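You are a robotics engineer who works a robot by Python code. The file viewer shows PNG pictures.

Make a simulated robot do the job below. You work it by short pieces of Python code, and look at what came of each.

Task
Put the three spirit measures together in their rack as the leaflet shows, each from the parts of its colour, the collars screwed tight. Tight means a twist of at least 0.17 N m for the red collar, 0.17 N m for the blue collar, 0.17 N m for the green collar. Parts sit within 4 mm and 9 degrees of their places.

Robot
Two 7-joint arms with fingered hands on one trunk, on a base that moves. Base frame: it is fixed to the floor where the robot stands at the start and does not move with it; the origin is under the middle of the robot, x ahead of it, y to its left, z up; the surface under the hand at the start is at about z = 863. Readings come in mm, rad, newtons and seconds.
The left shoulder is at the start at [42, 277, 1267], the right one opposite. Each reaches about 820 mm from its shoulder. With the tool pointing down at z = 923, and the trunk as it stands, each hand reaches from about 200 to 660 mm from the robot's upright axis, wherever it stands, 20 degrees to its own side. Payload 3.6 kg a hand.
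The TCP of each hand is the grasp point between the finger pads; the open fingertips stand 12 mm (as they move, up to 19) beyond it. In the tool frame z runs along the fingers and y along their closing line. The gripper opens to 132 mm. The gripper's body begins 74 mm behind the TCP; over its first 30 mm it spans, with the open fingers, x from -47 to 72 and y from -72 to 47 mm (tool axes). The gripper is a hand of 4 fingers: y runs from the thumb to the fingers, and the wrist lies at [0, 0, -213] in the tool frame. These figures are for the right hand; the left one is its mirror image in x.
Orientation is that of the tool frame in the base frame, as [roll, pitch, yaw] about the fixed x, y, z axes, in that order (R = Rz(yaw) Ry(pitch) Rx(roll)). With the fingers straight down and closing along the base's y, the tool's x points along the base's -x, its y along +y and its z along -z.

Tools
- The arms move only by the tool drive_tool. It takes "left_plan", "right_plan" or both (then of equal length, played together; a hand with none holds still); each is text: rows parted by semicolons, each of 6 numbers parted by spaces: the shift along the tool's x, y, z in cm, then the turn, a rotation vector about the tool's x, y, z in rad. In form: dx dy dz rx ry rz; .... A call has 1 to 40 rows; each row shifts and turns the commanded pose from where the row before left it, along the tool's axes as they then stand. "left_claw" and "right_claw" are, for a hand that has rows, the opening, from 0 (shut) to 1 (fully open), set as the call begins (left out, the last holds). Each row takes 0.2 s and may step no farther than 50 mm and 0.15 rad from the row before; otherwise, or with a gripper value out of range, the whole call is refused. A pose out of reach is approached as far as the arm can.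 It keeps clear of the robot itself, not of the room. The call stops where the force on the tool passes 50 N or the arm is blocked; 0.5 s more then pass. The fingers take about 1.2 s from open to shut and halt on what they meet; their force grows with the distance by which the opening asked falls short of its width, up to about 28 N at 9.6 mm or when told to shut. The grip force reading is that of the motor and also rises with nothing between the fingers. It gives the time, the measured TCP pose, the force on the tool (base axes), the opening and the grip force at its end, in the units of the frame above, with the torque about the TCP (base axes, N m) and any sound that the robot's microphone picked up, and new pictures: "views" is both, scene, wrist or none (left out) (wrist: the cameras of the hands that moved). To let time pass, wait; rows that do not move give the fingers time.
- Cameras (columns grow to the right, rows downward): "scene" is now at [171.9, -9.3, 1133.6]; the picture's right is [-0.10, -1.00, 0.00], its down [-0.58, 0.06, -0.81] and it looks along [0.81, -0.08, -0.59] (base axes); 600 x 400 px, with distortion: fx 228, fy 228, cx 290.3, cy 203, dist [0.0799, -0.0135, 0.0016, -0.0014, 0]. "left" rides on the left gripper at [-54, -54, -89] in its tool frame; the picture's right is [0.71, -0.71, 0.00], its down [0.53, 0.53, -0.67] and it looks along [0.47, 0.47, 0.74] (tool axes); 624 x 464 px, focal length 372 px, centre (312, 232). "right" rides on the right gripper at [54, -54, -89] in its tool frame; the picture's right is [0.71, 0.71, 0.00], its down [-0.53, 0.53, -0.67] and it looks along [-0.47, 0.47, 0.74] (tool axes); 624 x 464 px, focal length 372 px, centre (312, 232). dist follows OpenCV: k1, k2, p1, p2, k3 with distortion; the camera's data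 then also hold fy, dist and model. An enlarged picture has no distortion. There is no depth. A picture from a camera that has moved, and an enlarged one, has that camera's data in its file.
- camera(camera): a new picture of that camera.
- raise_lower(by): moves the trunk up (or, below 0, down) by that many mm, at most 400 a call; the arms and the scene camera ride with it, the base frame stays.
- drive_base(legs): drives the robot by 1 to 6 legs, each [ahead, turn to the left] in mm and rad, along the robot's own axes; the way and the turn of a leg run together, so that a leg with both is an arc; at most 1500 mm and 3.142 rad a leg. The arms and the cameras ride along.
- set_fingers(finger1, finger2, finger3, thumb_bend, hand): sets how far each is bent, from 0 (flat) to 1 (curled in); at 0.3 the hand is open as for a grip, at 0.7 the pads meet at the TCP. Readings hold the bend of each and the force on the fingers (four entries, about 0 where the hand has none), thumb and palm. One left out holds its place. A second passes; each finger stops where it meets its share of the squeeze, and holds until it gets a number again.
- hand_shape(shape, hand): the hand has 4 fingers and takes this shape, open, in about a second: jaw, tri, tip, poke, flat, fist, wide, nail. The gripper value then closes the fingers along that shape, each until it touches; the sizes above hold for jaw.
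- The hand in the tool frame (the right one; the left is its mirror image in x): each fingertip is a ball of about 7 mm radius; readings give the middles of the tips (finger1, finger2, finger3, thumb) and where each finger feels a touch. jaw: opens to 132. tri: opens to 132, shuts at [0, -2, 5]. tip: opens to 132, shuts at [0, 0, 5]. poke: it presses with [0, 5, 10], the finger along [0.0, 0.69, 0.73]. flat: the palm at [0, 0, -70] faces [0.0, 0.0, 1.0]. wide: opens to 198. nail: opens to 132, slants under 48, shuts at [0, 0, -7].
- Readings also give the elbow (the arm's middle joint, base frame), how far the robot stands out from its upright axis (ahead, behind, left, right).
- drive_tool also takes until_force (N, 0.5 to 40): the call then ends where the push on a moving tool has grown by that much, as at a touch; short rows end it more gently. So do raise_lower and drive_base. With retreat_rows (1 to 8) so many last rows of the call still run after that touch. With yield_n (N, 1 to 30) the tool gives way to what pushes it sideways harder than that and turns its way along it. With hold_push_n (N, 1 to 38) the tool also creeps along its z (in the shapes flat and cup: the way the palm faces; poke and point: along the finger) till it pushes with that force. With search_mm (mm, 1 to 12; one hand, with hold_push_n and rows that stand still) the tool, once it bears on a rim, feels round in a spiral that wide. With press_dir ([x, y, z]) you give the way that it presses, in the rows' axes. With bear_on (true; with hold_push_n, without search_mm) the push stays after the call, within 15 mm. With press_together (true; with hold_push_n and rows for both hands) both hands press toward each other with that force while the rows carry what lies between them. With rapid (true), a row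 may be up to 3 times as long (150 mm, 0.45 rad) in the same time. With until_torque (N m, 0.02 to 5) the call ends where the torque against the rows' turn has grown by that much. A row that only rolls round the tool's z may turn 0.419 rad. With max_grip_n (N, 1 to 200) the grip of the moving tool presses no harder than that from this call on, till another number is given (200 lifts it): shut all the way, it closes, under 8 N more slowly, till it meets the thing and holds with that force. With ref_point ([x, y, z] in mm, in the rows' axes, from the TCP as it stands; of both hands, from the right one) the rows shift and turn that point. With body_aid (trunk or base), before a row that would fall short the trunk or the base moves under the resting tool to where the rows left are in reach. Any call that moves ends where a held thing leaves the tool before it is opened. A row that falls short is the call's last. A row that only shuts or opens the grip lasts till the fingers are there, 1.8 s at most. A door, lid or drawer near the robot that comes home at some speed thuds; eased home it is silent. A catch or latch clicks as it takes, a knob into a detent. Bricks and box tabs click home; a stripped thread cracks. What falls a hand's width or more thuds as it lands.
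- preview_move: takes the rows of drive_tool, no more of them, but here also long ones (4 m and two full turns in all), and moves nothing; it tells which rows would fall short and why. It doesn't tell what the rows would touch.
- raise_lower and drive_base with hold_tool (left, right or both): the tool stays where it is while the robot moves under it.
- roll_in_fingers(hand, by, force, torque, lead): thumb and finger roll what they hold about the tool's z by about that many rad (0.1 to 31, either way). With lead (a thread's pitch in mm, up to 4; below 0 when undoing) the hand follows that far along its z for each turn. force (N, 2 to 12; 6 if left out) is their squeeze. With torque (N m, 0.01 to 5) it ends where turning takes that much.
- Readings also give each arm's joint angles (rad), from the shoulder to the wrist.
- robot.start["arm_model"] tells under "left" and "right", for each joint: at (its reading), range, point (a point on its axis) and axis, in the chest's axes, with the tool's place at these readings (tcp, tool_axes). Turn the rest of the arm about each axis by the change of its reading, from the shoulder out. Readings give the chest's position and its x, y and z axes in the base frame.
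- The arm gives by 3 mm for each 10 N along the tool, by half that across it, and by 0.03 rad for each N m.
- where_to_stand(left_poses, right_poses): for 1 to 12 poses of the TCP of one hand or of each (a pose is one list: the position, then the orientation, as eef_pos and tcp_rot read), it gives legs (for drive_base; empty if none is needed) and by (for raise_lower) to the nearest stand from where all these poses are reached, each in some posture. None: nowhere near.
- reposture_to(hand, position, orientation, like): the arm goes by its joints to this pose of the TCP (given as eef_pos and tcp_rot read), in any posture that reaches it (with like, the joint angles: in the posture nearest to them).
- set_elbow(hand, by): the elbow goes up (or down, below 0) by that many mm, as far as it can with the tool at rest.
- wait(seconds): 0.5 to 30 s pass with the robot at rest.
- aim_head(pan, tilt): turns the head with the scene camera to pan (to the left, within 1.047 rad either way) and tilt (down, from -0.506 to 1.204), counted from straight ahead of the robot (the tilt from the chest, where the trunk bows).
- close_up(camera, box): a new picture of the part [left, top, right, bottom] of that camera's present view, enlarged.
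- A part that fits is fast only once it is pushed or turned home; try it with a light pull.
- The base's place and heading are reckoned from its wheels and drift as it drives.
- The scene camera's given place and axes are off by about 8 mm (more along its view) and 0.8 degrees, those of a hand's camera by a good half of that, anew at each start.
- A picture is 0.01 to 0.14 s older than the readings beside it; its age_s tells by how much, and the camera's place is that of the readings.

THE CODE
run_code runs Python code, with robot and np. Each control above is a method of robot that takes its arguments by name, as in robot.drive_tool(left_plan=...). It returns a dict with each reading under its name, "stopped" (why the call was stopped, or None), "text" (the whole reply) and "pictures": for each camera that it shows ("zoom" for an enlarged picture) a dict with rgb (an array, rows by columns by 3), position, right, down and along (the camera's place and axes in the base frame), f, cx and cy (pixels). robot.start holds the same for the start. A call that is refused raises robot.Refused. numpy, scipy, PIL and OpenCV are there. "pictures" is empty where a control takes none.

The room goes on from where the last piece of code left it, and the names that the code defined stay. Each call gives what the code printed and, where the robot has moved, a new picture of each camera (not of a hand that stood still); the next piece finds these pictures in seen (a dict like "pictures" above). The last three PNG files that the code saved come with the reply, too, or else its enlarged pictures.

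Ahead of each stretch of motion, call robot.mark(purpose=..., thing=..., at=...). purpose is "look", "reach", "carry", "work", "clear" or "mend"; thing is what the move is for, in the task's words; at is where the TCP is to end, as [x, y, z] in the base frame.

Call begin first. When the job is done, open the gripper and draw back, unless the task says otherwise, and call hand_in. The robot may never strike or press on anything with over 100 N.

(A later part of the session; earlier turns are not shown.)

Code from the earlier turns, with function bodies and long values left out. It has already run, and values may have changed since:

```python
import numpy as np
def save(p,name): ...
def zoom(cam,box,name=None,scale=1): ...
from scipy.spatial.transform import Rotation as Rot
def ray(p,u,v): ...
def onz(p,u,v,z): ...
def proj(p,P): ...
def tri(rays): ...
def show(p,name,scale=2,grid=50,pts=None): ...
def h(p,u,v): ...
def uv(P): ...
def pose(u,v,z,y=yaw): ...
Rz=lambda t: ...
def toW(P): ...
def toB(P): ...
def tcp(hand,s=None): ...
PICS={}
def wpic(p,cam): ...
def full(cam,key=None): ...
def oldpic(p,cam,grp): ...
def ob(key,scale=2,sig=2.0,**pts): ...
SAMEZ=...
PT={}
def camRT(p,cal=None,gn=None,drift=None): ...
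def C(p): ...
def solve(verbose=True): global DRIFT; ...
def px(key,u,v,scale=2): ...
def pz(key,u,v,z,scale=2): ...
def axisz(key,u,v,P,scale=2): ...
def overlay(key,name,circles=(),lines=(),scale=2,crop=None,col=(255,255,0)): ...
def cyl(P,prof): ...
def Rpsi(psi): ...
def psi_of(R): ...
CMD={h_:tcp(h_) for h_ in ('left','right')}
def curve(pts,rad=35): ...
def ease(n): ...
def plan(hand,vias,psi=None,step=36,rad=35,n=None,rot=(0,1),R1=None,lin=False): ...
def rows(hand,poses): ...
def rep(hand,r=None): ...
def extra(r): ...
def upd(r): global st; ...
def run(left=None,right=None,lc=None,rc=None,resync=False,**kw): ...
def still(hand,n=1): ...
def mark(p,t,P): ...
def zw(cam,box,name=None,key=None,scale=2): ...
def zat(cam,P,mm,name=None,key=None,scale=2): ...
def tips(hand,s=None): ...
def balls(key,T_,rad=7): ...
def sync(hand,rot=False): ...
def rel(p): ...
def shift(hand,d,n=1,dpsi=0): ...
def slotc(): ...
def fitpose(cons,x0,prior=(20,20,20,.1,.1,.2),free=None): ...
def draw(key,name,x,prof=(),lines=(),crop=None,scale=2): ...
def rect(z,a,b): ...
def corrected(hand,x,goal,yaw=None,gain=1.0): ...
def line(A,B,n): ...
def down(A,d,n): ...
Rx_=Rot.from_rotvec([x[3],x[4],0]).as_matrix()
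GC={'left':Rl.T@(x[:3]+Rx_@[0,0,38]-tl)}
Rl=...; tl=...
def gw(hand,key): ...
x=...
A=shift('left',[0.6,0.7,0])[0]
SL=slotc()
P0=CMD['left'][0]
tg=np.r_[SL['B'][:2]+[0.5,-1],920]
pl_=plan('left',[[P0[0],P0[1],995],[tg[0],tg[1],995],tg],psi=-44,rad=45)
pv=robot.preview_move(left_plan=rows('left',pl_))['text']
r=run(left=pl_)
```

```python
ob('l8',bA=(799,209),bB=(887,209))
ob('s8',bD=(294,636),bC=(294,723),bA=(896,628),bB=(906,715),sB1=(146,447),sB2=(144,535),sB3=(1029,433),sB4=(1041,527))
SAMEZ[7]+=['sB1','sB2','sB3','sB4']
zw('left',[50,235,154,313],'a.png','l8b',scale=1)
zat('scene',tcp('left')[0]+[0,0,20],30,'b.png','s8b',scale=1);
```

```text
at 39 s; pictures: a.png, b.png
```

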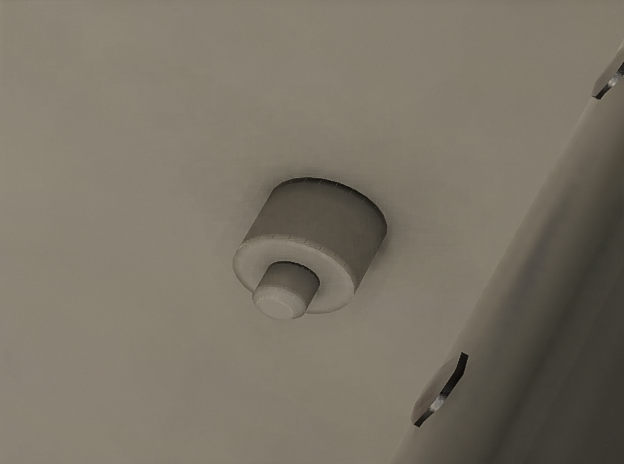

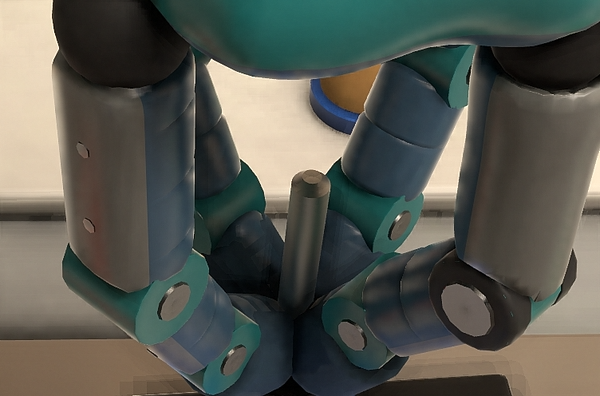

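```python
ob('l8b',scale=1,sig=1.5,peg1=(275,308))
SD=solve()
x=fitpose([('l8','p',(0,0,64.5),[(648,851)]),('s8b','p',(0,0,64.5),[(313.5*2,177.5*2)]),
 ('l8','c',(12.5,12.7),[(634,428),(580,441),(690,443)]),
 ('s8','c',(12.5,12.7),[(610,460),(520,436),(700,435)]),
 ('s8','c',(9,12.7),[(610,488)]),
 ('l8','l',[(0,-44,7),(0,44,7)],[(603,130),(623.5,400)]),
 ('s8','l',[(4,-44,8.2),(4,44,8.2)],[(190,381),(440,365),(830,341),(1010,332)]),
 ],[306,-10,882,0,0,0])
S=[PT['sB%d'%i] for i in (1,2,3,4)]; print(S,np.mean(S,0))
R=Rot.from_rotvec([x[3],x[4],0]).as_matrix()@Rz(x[5])
zb=x[2]+5
print('bar ends',pz('s8',159,420,zb-1),pz('s8',1042,380,zb+0.5))
draw('s8','b.png',x,[(12.5,12.7),(9,12.7)],[rect(8.5,4,44),rect(0.5,4,44)],crop=(100,300,1100,600));
print(gw('left','l8'),x[:3]+R@[0,0,33])
```

```text
cost 57.83438888609828 n 541 270
scene [-7.37  8.14  6.06] [-0.34  0.36 -0.33] sd [1.25 1.33 1.63] [0.1  0.09 0.07]
left [-0.17  2.27 -2.37] [ 0.28  0.02 -0.21] sd [1.02 1.54 1.61] [0.15 0.13 0.11]
right [ 5.43  2.42 -3.14] [-0.06  0.11  0.14] sd [1.77 1.52 1.77] [0.12 0.15 0.12]
RZ1 [('peg1', [0.65, 0.06])]
RZ3 [('bA', [-0.47, 0.67]), ('bC', [0.76, -0.73])]
pose [304.01  -9.6  883.06] deg [ 2.17 -0.46  6.02] res mm [-0.17  0.33  0.09 -0.01 -0.03 -0.01 -0.28 -0.72 -0.23 -0.22 -0.04 -0.29  0.08 -0.43 -0.21  0.02 -0.08]
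[array([307.94,  36.2 , 875.43]), array([296.87,  35.71, 875.43]), array([310.3 , -56.06, 875.43]), array([298.37, -55.86, 875.43])] [303.37 -10.   875.43]
bar ends [302.74  33.53 887.06] [307.13 -54.39 888.56]
[306.63  -8.   914.15] [303.74 -10.85 916.04]
at 39 s; pictures: b.png
```

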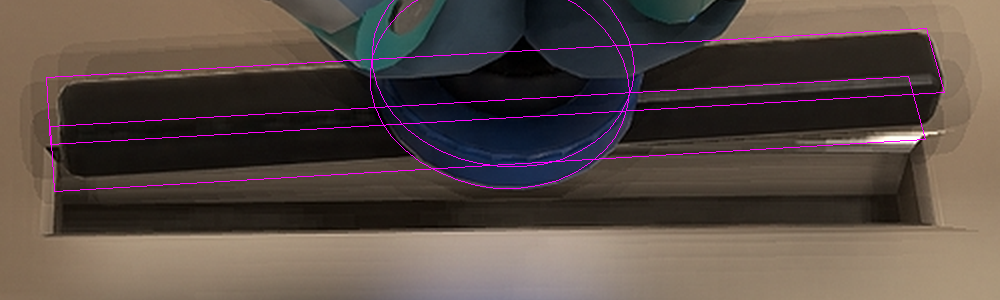

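```python
x=fitpose([('l8','p',(0,0,64.5),[(648,851)]),('s8b','p',(0,0,64.5),[(313.5*2,177.5*2)]),
 ('l8','c',(12.5,12.7),[(634,428),(580,441),(690,443)]),
 ('s8','c',(12.5,12.7),[(610,460),(520,436),(700,435)]),
 ('s8','c',(9,12.7),[(610,488)]),
 ('l8','l',[(0,-44,7),(0,44,7)],[(603,130),(623.5,400)]),
 ('s8','l',[(4,-44,8.2),(4,44,8.2)],[(190,381),(440,365),(830,341),(1010,332)]),
 ('s8','l',[(-4,44,7),(4,44,7)],[(159,410)]*3),('s8','l',[(-4,-44,7),(4,-44,7)],[(1042,375)]*3),
 ],[306,-10,882,0,0,0])
A=corrected('left',x,[303.4,-10.05,877.5],yaw=1.3)
mark('carry','blue plunger',A[0])
r=run(left=line(CMD['left'],A,3))
zw('left',[200,10,430,300],'a.png','l9')
zat('scene',[303,-10,885],60,'b.png','s9');
```

```text
pose [304.1  -10.27 883.13] deg [ 1.53 -0.57  5.74] res mm [-0.11  0.48  0.03 -0.05 -0.46 -0.42 -0.65 -0.62  0.12 -0.47  0.05 -0.08  0.12 -0.37 -0.23 -0.12 -0.28  0.4   0.4   0.4   0.02  0.02  0.02]
  > left joints allow a turn about the tool's z of: [2.443, -4.014]
left t=40.2 tcp [305.08  -9.9  912.3 ] psi -48.4 tilt [-0.63 -1.24] err [ 1.34  0.38 -2.04] F [-0.25 -0.2  -0.4 ] Tq [0.02, 0.0, 0.03] w 3.6 g 13.6 ff [12.0, 11.1, 12.8, 0.1, 15.0, 0.0] q7 -0.642
at 40 s; pictures: scene, left, a.png, b.png
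```

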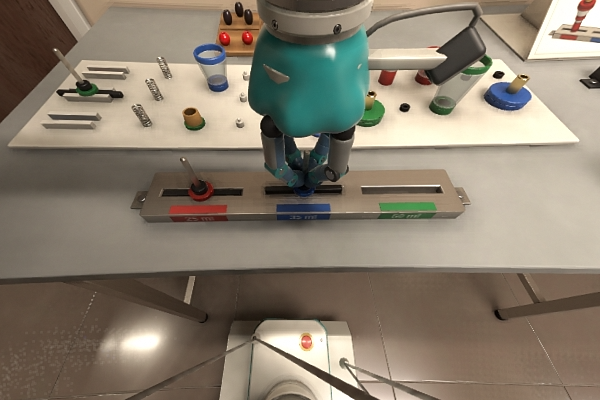

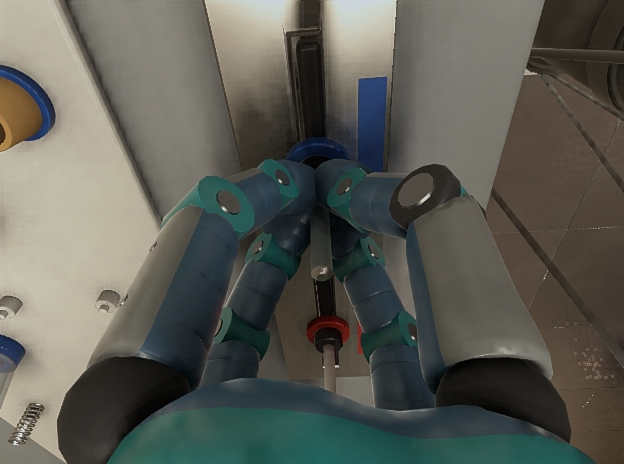

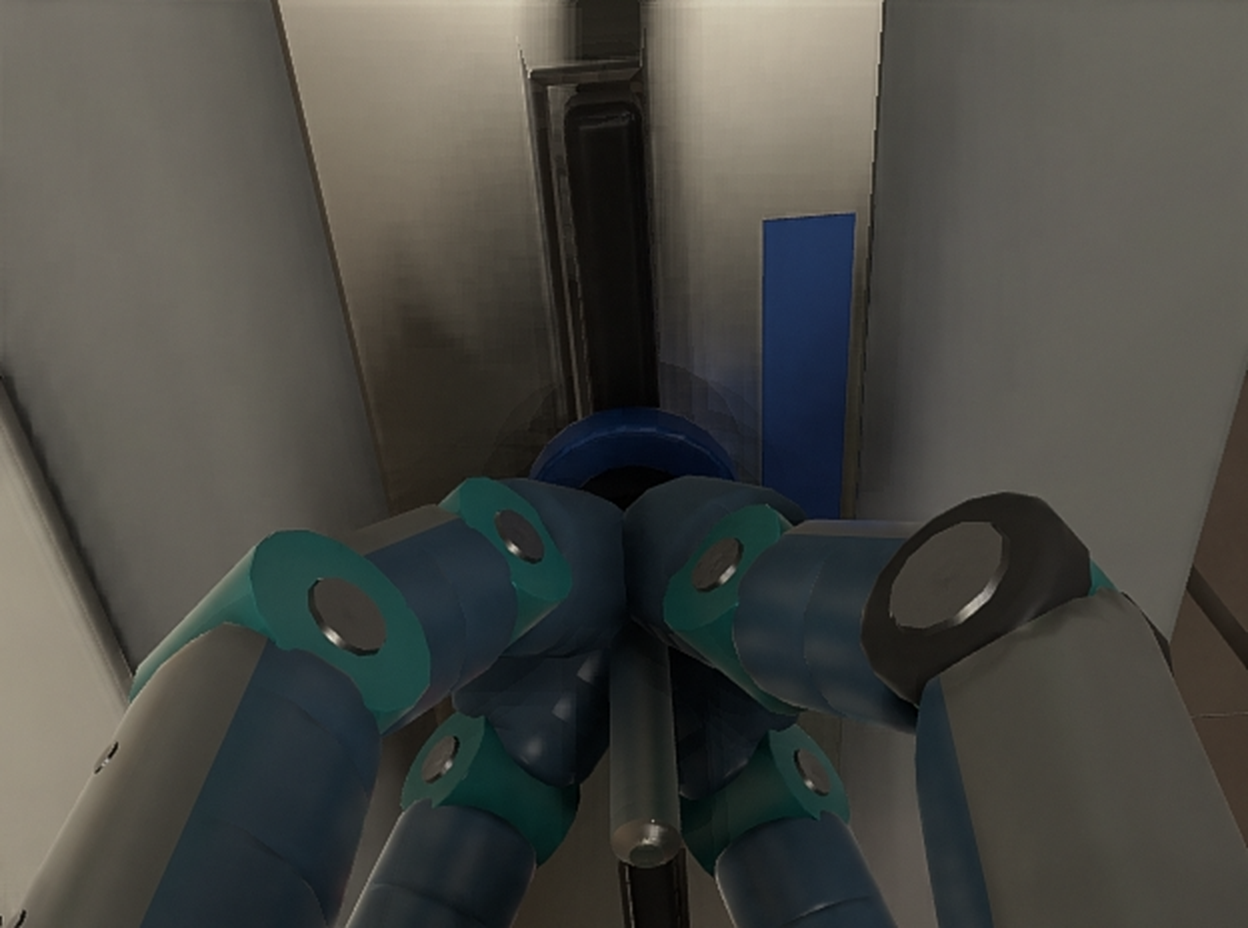

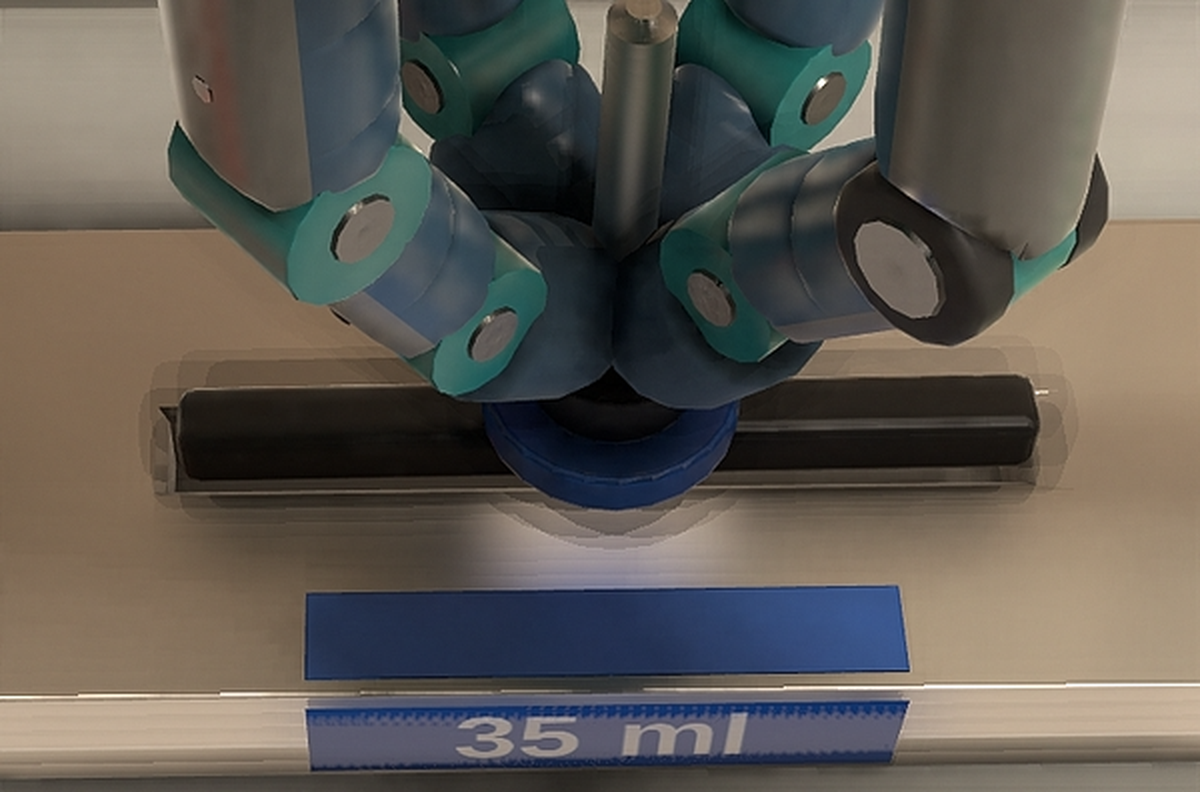

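```python
A=shift('left',[1.6,0.5,0])[0]
mark('carry','blue plunger',A[0]-[0,0,10])
r=run(left=[A]+down(A,15,6),until_force=6)
zat('scene',[303,-10,885],60,'b.png','s9');
```

```text
> left joints allow a turn about the tool's z of: [2.443, -4.014]
  > stopped in row 6 (left hand): the force on the tool changed by as much as was asked; the commanded pose now lies on the row's line, as far along as the tool got
left t=41.9 tcp [305.87  -8.32 904.8 ] psi -48.3 tilt [-0.55 -1.33] err [0.53 1.46 5.46] F [0.24 1.91 2.5 ] Tq [-0.03, 0.03, -0.02] w 3.7 g 13.7 ff [12.0, 11.4, 13.9, 0.0, 15.4, 0.1] q7 -0.653
STOPPED: stopped in row 6 (left hand): the force on the tool changed by as much as was asked; the commanded pose now lies on the row's line, as far along as the tool got
at 42 s; pictures: scene, left, b.png
```

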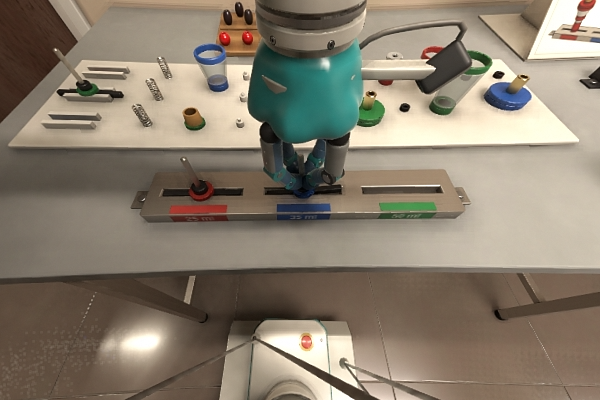

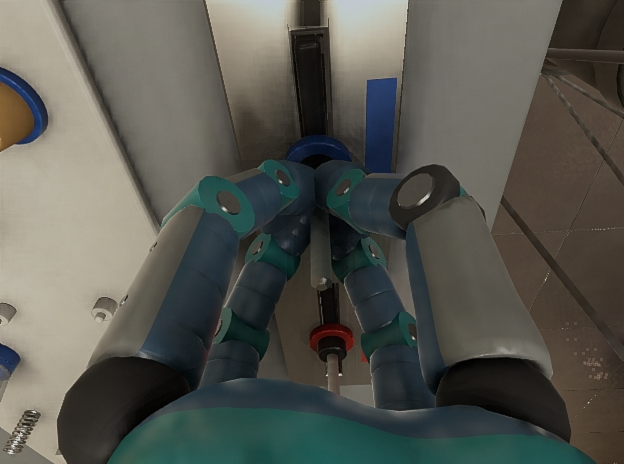

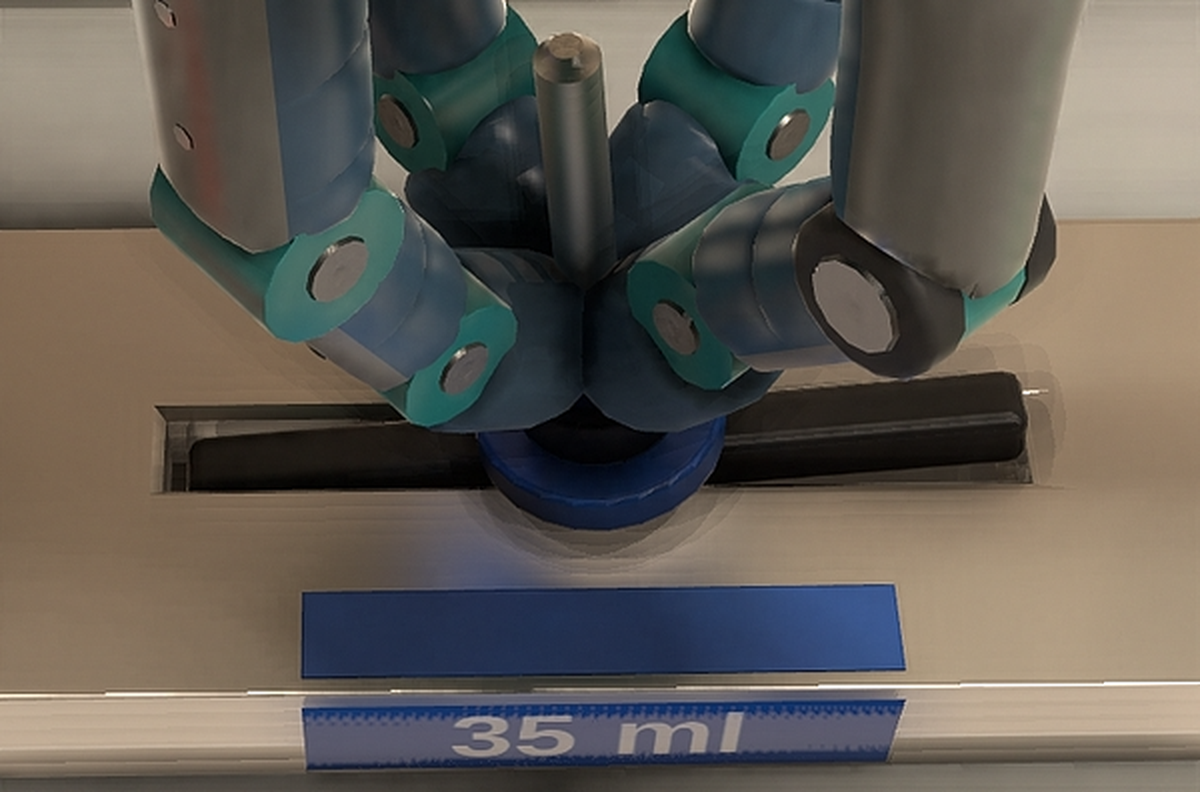

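```python
A=(CMD['left'][0]+[-0.3,2.4,1.0],CMD['left'][1])
mark('mend','blue plunger',A[0]-[0,0,4])
r=run(left=[A,A]+down(A,7,4),until_force=6)
zat('scene',[303,-10,885],60,'b.png','s9');
```

```text
> left joints allow a turn about the tool's z of: [2.443, -4.014]
  > stopped in row 6 (left hand): the force on the tool changed by as much as was asked; the commanded pose now lies on the row's line, as far along as the tool got
left t=43.9 tcp [304.68  -8.56 902.8 ] psi -48.3 tilt [-0.55 -1.33] err [-0.89 -2.64  4.  ] F [1.29 0.27 3.  ] Tq [0.03, -0.04, -0.04] w 3.5 g 14.4 ff [11.5, 11.1, 13.0, 0.0, 15.8, 0.1] q7 -0.651
STOPPED: stopped in row 6 (left hand): the force on the tool changed by as much as was asked; the commanded pose now lies on the row's line, as far along as the tool got
at 44 s; pictures: scene, b.png
```

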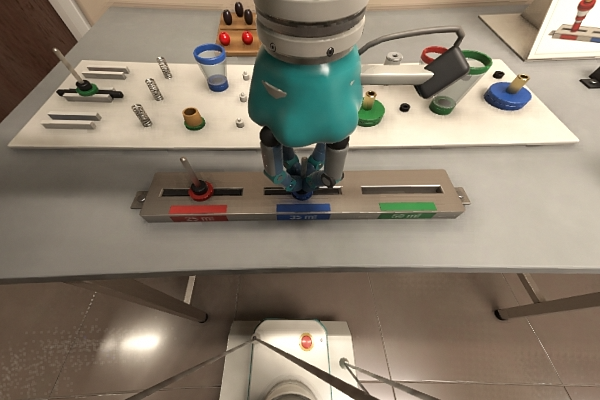

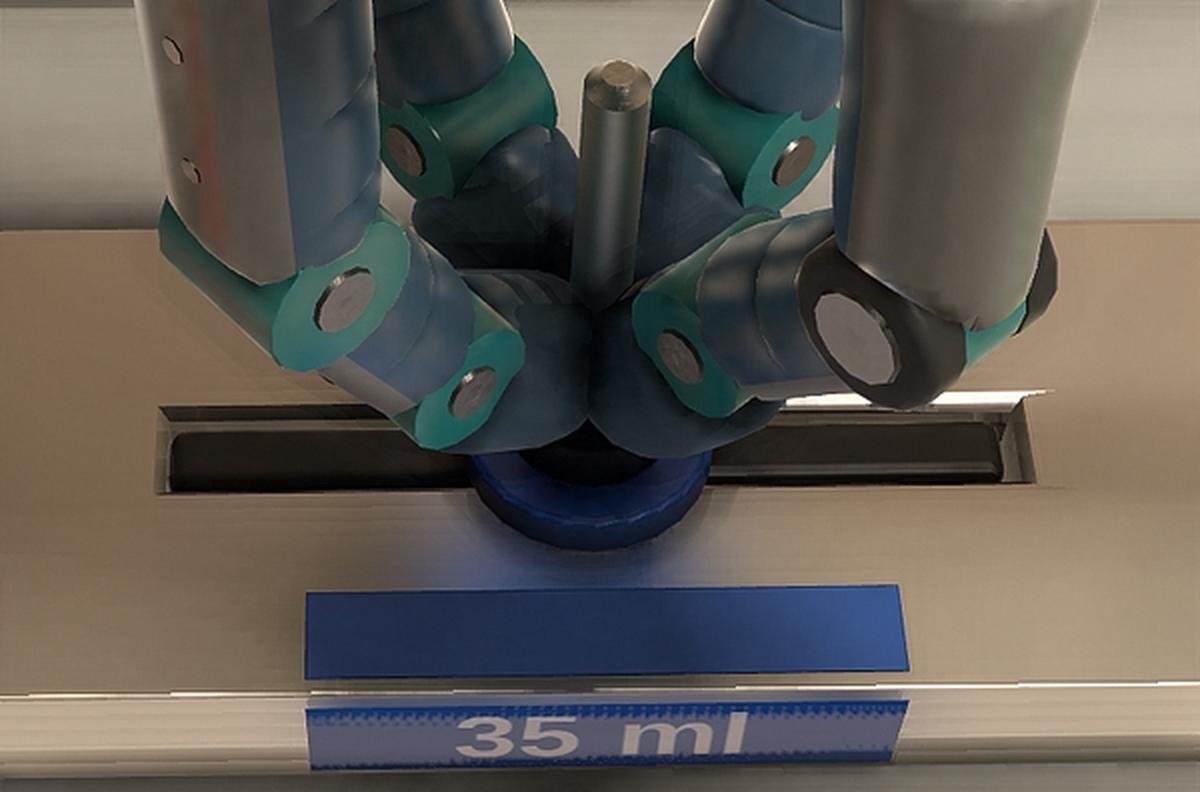

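```python
P0=CMD['left'][0]
mark('clear','blue plunger',P0+[0,0,70])
r=run(left=still('left',2),lc=26)
print(PT['plG'])
tg=np.r_[PT['plG'][:2]+[1.2,0],906]
mark('reach','green plunger',tg)
r=run(left=plan('left',[[P0[0],P0[1],980],[tg[0],tg[1],980],tg],psi=-44,rad=22,rot=(0.05,0.8)))
zat('left',tg-[0,0,8],45,'a.png','l10');
```

```text
> left joints allow a turn about the tool's z of: [2.443, -4.014]
left t=45.2 tcp [305.81  -7.59 902.5 ] psi -48.3 tilt [-0.58 -1.21] err [ 1.13  0.96 -0.3 ] F [-0.56  0.64  1.1 ] Tq [0.0, 0.0, 0.01] w 26.7 g 0.1 ff [0.0, 0.0, 0.0, 0.0, 0.0, 0.1] q7 -0.651
[481.95 303.54 930.93]
  > left joints allow a turn about the tool's z of: [1.396, -4.887]
left t=49.0 tcp [480.77 304.92 905.2 ] psi -44.0 tilt [-0.4   0.42] err [-2.38  1.39 -0.8 ] F [0.22 0.83 0.3 ] Tq [-0.02, 0.02, 0.01] w 26.8 g 0.2 ff [0.0, 0.1, 0.0, 0.0, 0.1, 0.0] q7 -1.534
at 49 s; pictures: scene, left, a.png
```

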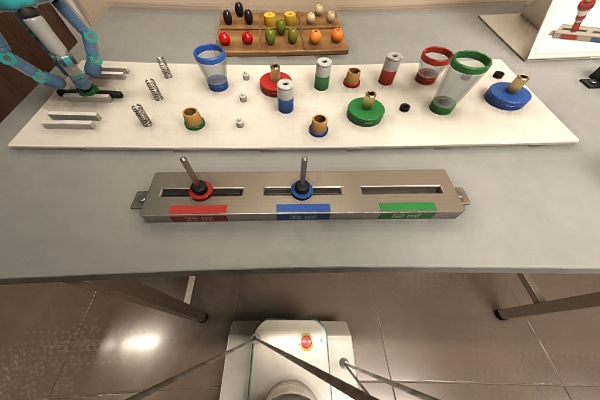

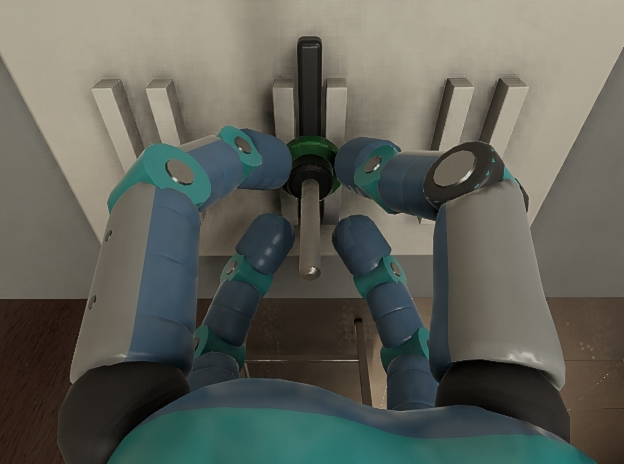

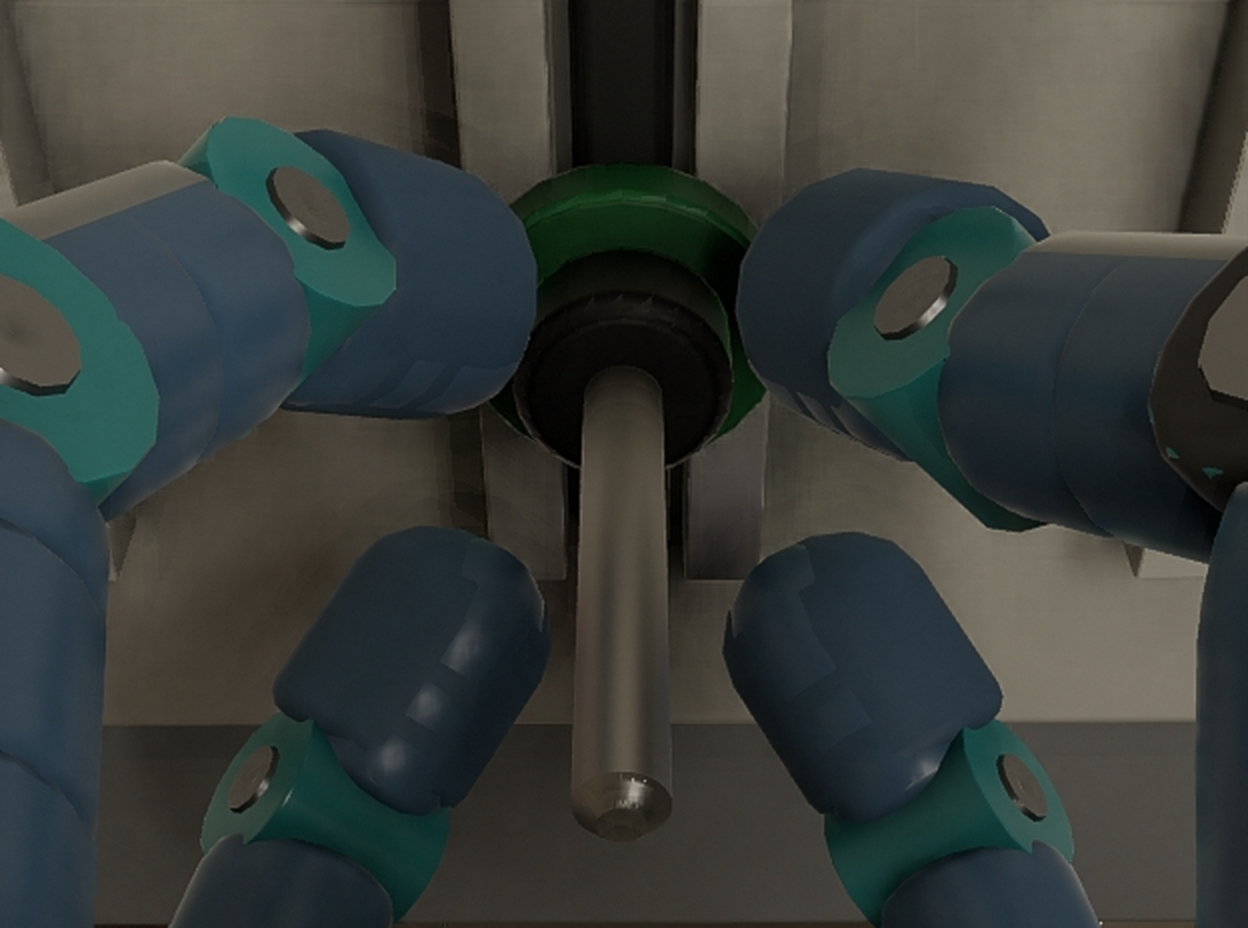

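```python
A=shift('left',[1.0,-0.7,0])[0]
mark('reach','green plunger',A[0])
r=run(left=[A]*4,lc=0,max_grip_n=14)
assert min(r['left_finger forces'][:3])>2
P0=CMD['left'][0]; tg=np.r_[SL['G'][:2]+[-1.5,0],918]
pl_=plan('left',[[P0[0],P0[1],995],[tg[0],tg[1],995],tg],psi=-47,rad=45)
pv=robot.preview_move(left_plan=rows('left',pl_))['text']; print(pv)
assert 'every row is in reach' in pv
mark('carry','green plunger',tg)
r=run(left=pl_)
print(r['left_joint angles'],r['left_elbow'])
zw('left',[200,10,430,300],'a.png','l11')
zat('scene',tcp('left')[0]-[0,0,20],65,'b.png','s11');
```

```text
> left joints allow a turn about the tool's z of: [1.396, -4.887]
left t=50.2 tcp [483.79 303.72 905.9 ] psi -44.0 tilt [-0.35  0.38] err [-0.35  0.88 -0.1 ] F [ 1.12 -0.43  1.3 ] Tq [0.0, -0.01, 0.03] w 0.0 g 5.4 ff [1.7, 1.9, 1.5, 0.0, 2.1, 0.1] q7 -1.538
Traceback (most recent call last):
  File "code43", line 4, in <module>
    assert min(r['left_finger forces'][:3])>2
           ^^^^^^^^^^^^^^^^^^^^^^^^^^^^^^^^^^
AssertionError
at 50 s; pictures: scene, left
```

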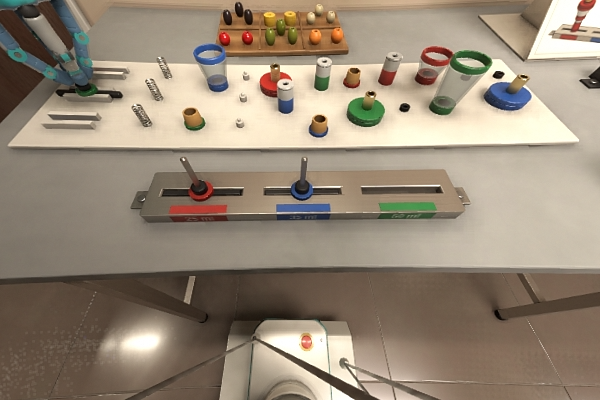

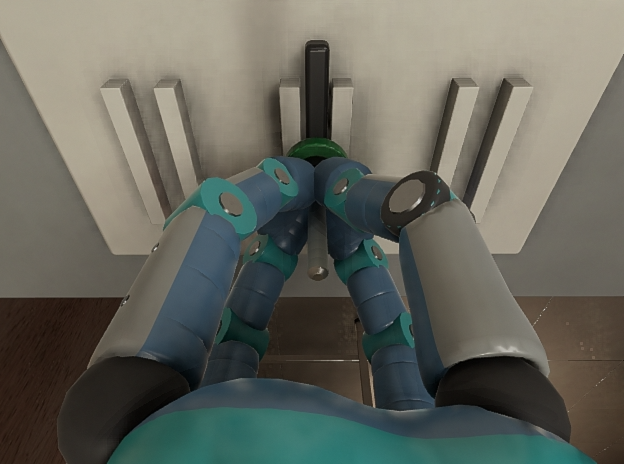

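```python
r=run(left=still('left',2),lc=0,max_grip_n=14)
assert min(r['left_finger forces'][:3])>5
P0=CMD['left'][0]; tg=np.r_[SL['G'][:2]+[-1.5,0],918]
pl_=plan('left',[[P0[0],P0[1],995],[tg[0],tg[1],995],tg],psi=-47,rad=45)
pv=robot.preview_move(left_plan=rows('left',pl_))['text']; print(pv)
assert 'every row is in reach' in pv
mark('carry','green plunger',tg)
r=run(left=pl_)
print(r['left_joint angles'],r['left_elbow'])
zw('left',[200,10,430,300],'a.png','l11')
zat('scene',tcp('left')[0]-[0,0,20],65,'b.png','s11');
```

```text
> left joints allow a turn about the tool's z of: [1.396, -4.887]
left t=50.8 tcp [483.93 304.2  905.  ] psi -44.0 tilt [-0.35  0.38] err [-0.21  1.36 -1.  ] F [0.78 0.19 0.  ] Tq [-0.01, -0.03, 0.05] w 2.6 g 10.3 ff [8.8, 9.3, 10.2, 0.0, 9.1, 0.0] q7 -1.538
every row is in reach
left fingertips at the last pose, as now bent (base frame): [[507.0, -97.0, 912.0], [511.0, -90.0, 912.0], [502.0, -84.0, 912.0], [499.0, -95.0, 912.0]]
  > left joints allow a turn about the tool's z of: [2.269, -2.967]
left t=55.1 tcp [ 307.65 -123.98  918.  ] psi -47.1 tilt [-0.23 -0.06] err [3.09 0.75 0.  ] F [-0.18 -0.93  0.4 ] Tq [0.0, 0.0, 0.03] w 1.1 g 10.1 ff [8.1, 8.8, 10.3, 0.0, 8.3, 0.1] q7 -0.675
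[1.381, -0.052, -1.431, 1.395, -1.834, 1.442, -0.675] [619.4, 170.3, 1176.0]
at 55 s; pictures: scene, left, a.png, b.png
```

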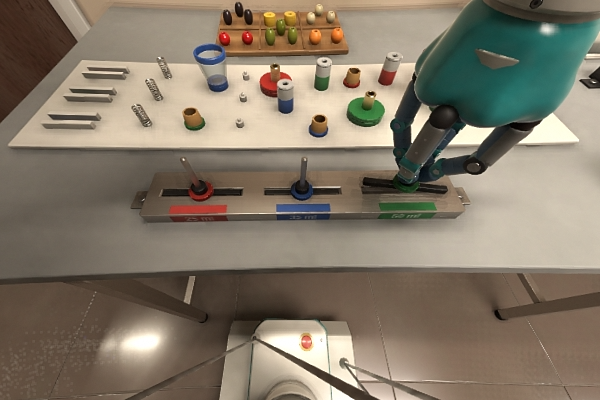

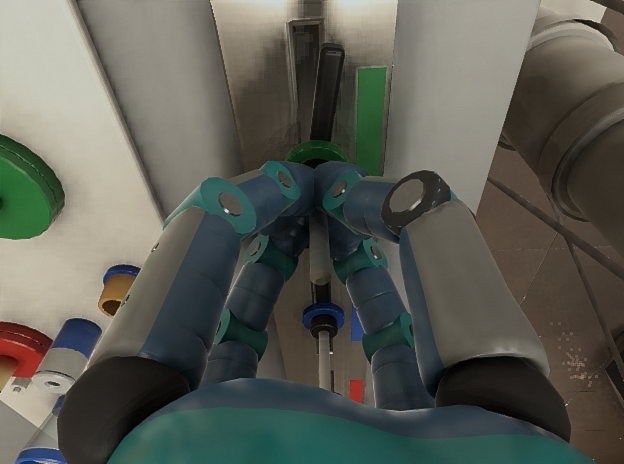

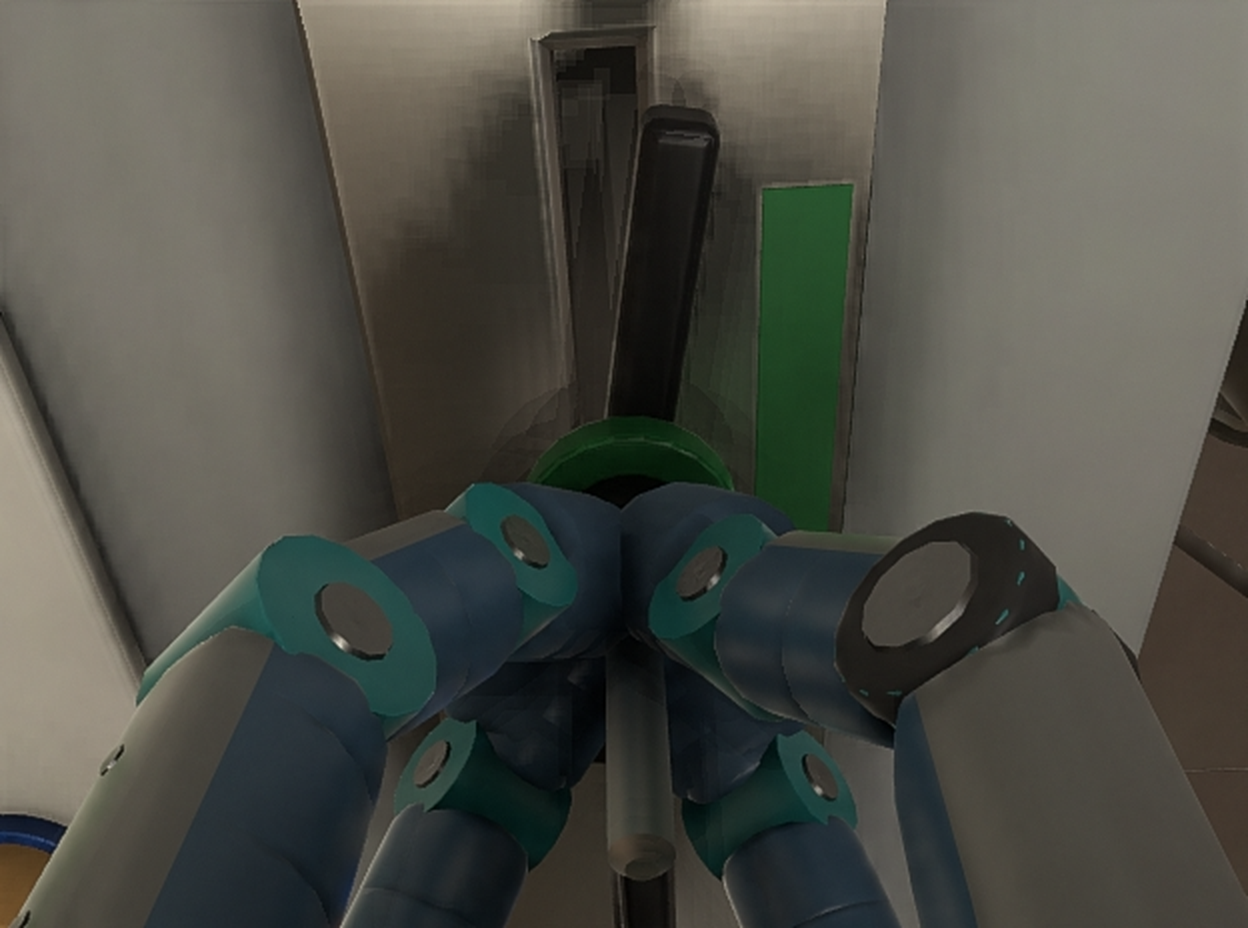

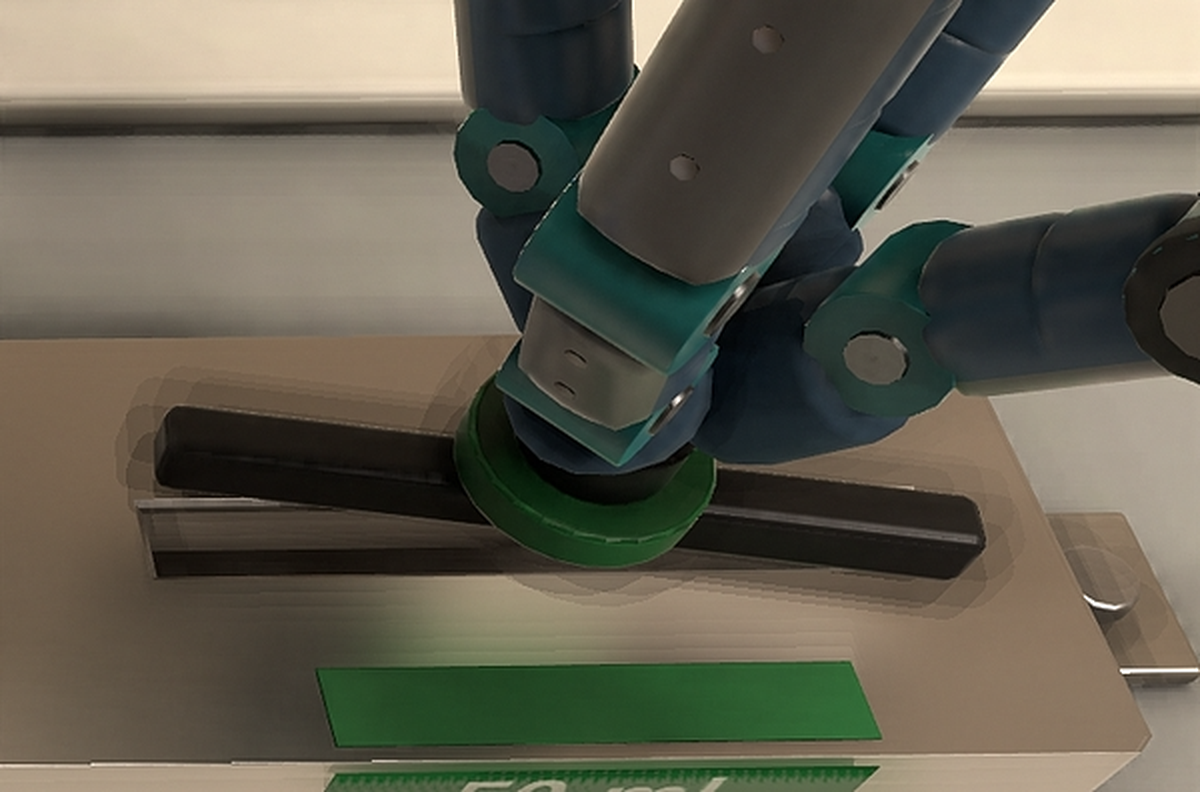

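```python
ob('l11',gA=(763,189),gB=(853,184),sG3=(531,39),sG4=(655,28))
ob('s11',gD=(316,669),gC=(336,746),gA=(850,661),gB=(882,739),sG1=(135,501),sG2=(153,579))
ob('s_e',sG1=(456,362),sG2=(464,421),sG3=(984,357),sG4=(1014,416))
SAMEZ[7]+=['sG1','sG2','sG3','sG4']
SD=solve()
S=[PT['sG%d'%i] for i in (1,2,3,4)]; print(S,np.mean(S,0), (PT['gA']+PT['gB']+PT['gC']+PT['gD'])/4,(PT['bA']+PT['bB']+PT['bC']+PT['bD'])/4,np.mean([PT['sB%d'%i] for i in (1,2,3,4)],0))
x=fitpose([('l11','p',(0,0,64.5),[(644,865)]),
 ('l11','c',(12.5,12.7),[(632,438),(575,451),(690,454)]),
 ('s11','c',(12.5,12.7),[(610,539),(520,509),(690,520),(468,440)]),
 ('s11','c',(9,12.7),[(610,567),(455,450)]),
 ('l11','l',[(0,-44,7),(0,44,7)],[(679,150),(644,400)]),
 ('s11','l',[(4,-44,8.2),(4,44,8.2)],[(200,408),(440,435),(760,472),(950,493)]),
 ('s11','l',[(-4,44,1.5),(4,44,1.5)],[(154,455)]),('s11','l',[(-4,-44,7.5),(4,-44,7.5)],[(984,520)]),
 ],[304,-124,881,0,0,-0.15])
draw('s11','b.png',x,[(12.5,12.7),(9,12.7)],[rect(8.5,4,44),rect(1,4,44)],crop=(100,350,1100,650));
```

```text
cost 61.661725366740455 n 589 294
scene [-7.34  8.15  6.09] [-0.34  0.36 -0.32] sd [1.23 1.32 1.61] [0.1  0.08 0.06]
left [-0.13  2.23 -2.43] [ 0.28  0.03 -0.2 ] sd [1.   1.53 1.6 ] [0.14 0.12 0.1 ]
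right [ 5.77  2.28 -3.  ] [-0.06  0.1   0.15] sd [1.63 1.47 1.73] [0.12 0.14 0.12]
RZ1 [('peg1', [0.66, 0.05])]
RZ3 [('bA', [-0.46, 0.62]), ('bC', [0.78, -0.76])]
[array([310.42, -78.4 , 875.57]), array([299.07, -78.36, 875.57]), array([ 312.83, -169.9 ,  875.55]), array([ 300.19, -170.49,  875.58])] [ 305.63 -124.29  875.57] [ 282.82 -124.57  875.59] [280.38 -10.   875.57] [303.29 -10.   875.57]
pose [ 303.8  -121.49  881.16] deg [ 0.42 -0.21 -7.76] res mm [-0.26  0.35 -0.24 -0.   -0.51 -0.85 -0.3  -0.41  0.23  0.11  0.17 -0.05  0.28 -0.42 -0.37 -0.42 -0.34  0.5   0.46]
at 55 s; pictures: b.png
```

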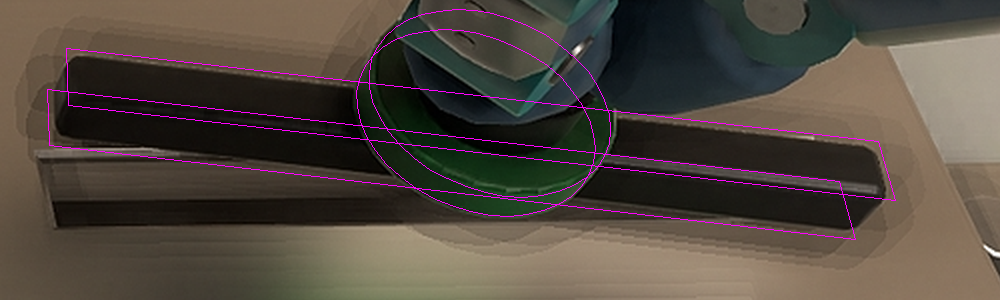

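```python
A=corrected('left',x,[305.8,-123.8,877.5],yaw=1.3)
mark('carry','green plunger',A[0])
r=run(left=line(CMD['left'],A,3))
zw('left',[200,10,430,300],'a.png','l12')
zat('scene',[305,-124,885],60,'b.png','s12');
```

```text
> left joints allow a turn about the tool's z of: [2.443, -2.793]
left t=56.2 tcp [ 308.63 -124.89  913.5 ] psi -38.3 tilt [-0.25 -0.14] err [ 1.64  1.23 -0.84] F [ 0.52 -0.23 -0.8 ] Tq [-0.02, 0.01, 0.02] w 1.2 g 10.1 ff [8.1, 9.1, 10.5, 0.1, 9.0, 0.0] q7 -0.534
at 56 s; pictures: scene, left, a.png, b.png
```

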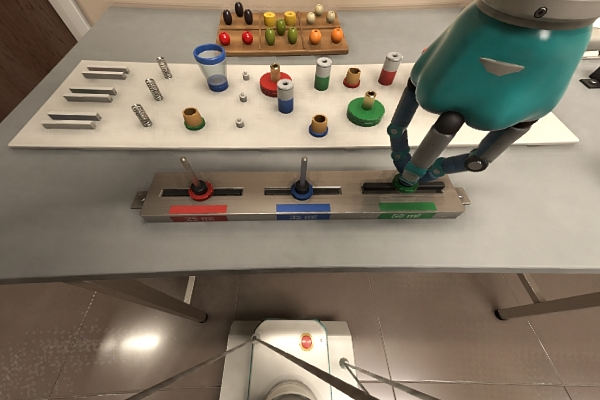

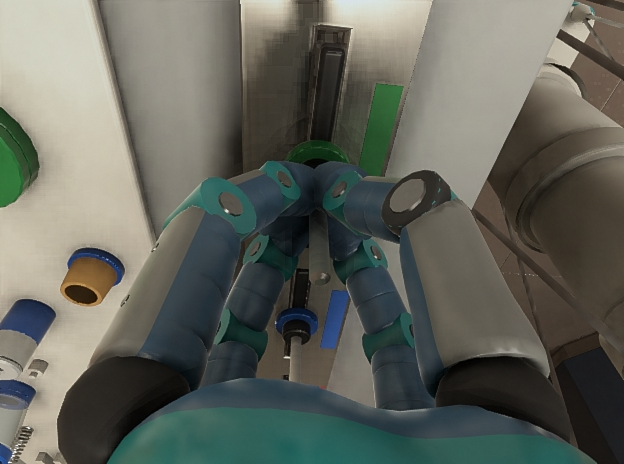

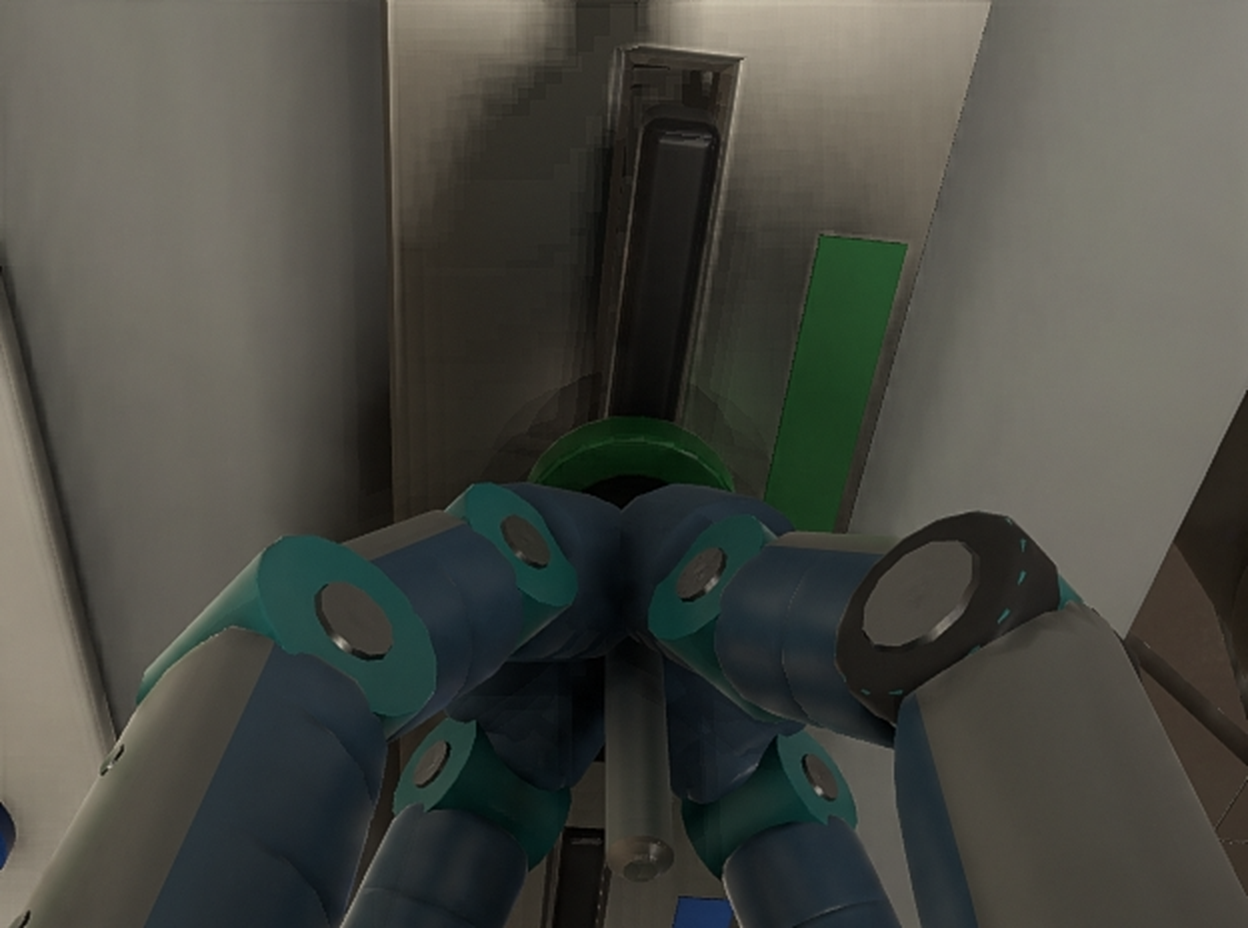

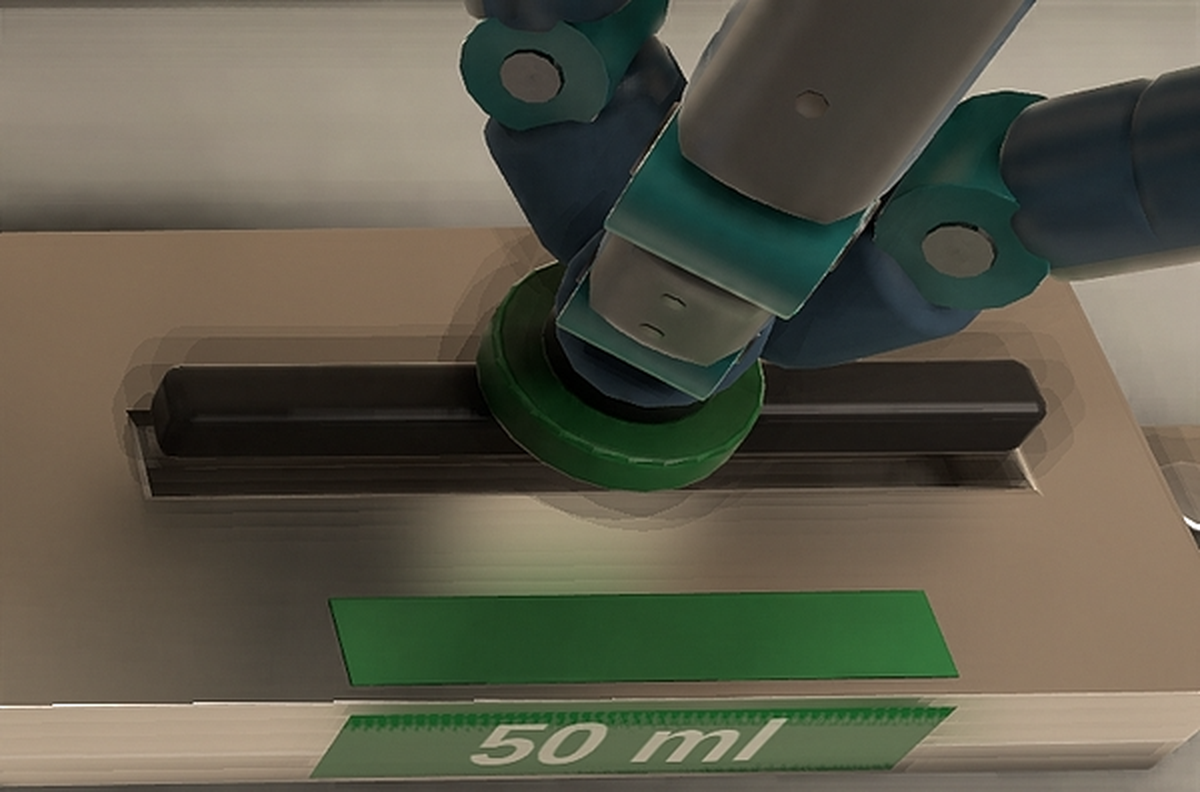

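```python
ob('l12',gA=(819,235),gB=(907,244),sG3=(617,48),sG4=(743,56))
ob('s12',gD=(329,599),gC=(353,685),gA=(923,590),gB=(958,676),sG1=(127,410),sG2=(147,499),sG4=(1043,494))
SD=solve()
S=[PT['sG%d'%i] for i in (1,2,3,4)]; print(S,np.mean(S,0))
x=fitpose([('l12','p',(0,0,64.5),[(641,866)]),
 ('l12','c',(12.5,12.7),[(632,438),(575,451),(690,454)]),
 ('s12','c',(12.5,12.7),[(650,463),(540,420),(735,440),(494,350)]),
 ('s12','c',(9,12.7),[(640,490),(477,365)]),
 ('l12','l',[(0,-44,7),(0,44,7)],[(679,150),(644,400)]),
 ('l12','l',[(-4,-44,1.5),(4,-44,1.5)],[(683,106)]),
 ('s12','l',[(4,-44,8.2),(4,44,8.2)],[(200,365),(440,364),(800,362),(1000,359)]),
 ('s12','l',[(-4,44,1.5),(4,44,1.5)],[(153,415)]),('s12','l',[(-4,-44,7.5),(4,-44,7.5)],[(1042,390)]),
 ],[305,-124,878,0,0,0])
```

```text
cost 65.29743736536294 n 623 306
scene [-7.89  7.76  6.36] [-0.34  0.36 -0.33] sd [1.18 1.31 1.6 ] [0.1  0.08 0.06]
left [-0.62  2.77 -1.98] [ 0.35 -0.01 -0.24] sd [0.96 1.52 1.57] [0.14 0.12 0.1 ]
right [ 5.15  2.92 -2.61] [-0.07  0.13  0.13] sd [1.56 1.45 1.71] [0.12 0.14 0.12]
RZ1 [('peg1', [0.63, 0.06])]
RZ3 [('bA', [-0.43, 0.66]), ('bC', [0.77, -0.72])]
[array([311.18, -77.98, 875.25]), array([299.85, -78.05, 875.25]), array([ 313.62, -169.73,  875.22]), array([ 300.99, -170.42,  875.25])] [ 306.41 -124.05  875.24]
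pose [ 306.03 -122.39  877.5 ] deg [0.62 0.13 1.14] res mm [-0.25  0.68 -0.14  0.01 -0.36 -0.63 -0.22 -0.55  0.18 -0.04  0.44 -0.18  0.18 -0.42 -0.41 -0.41 -0.36 -0.14  0.43  0.79]
at 56 s; pictures: none, as the robot has not moved
```

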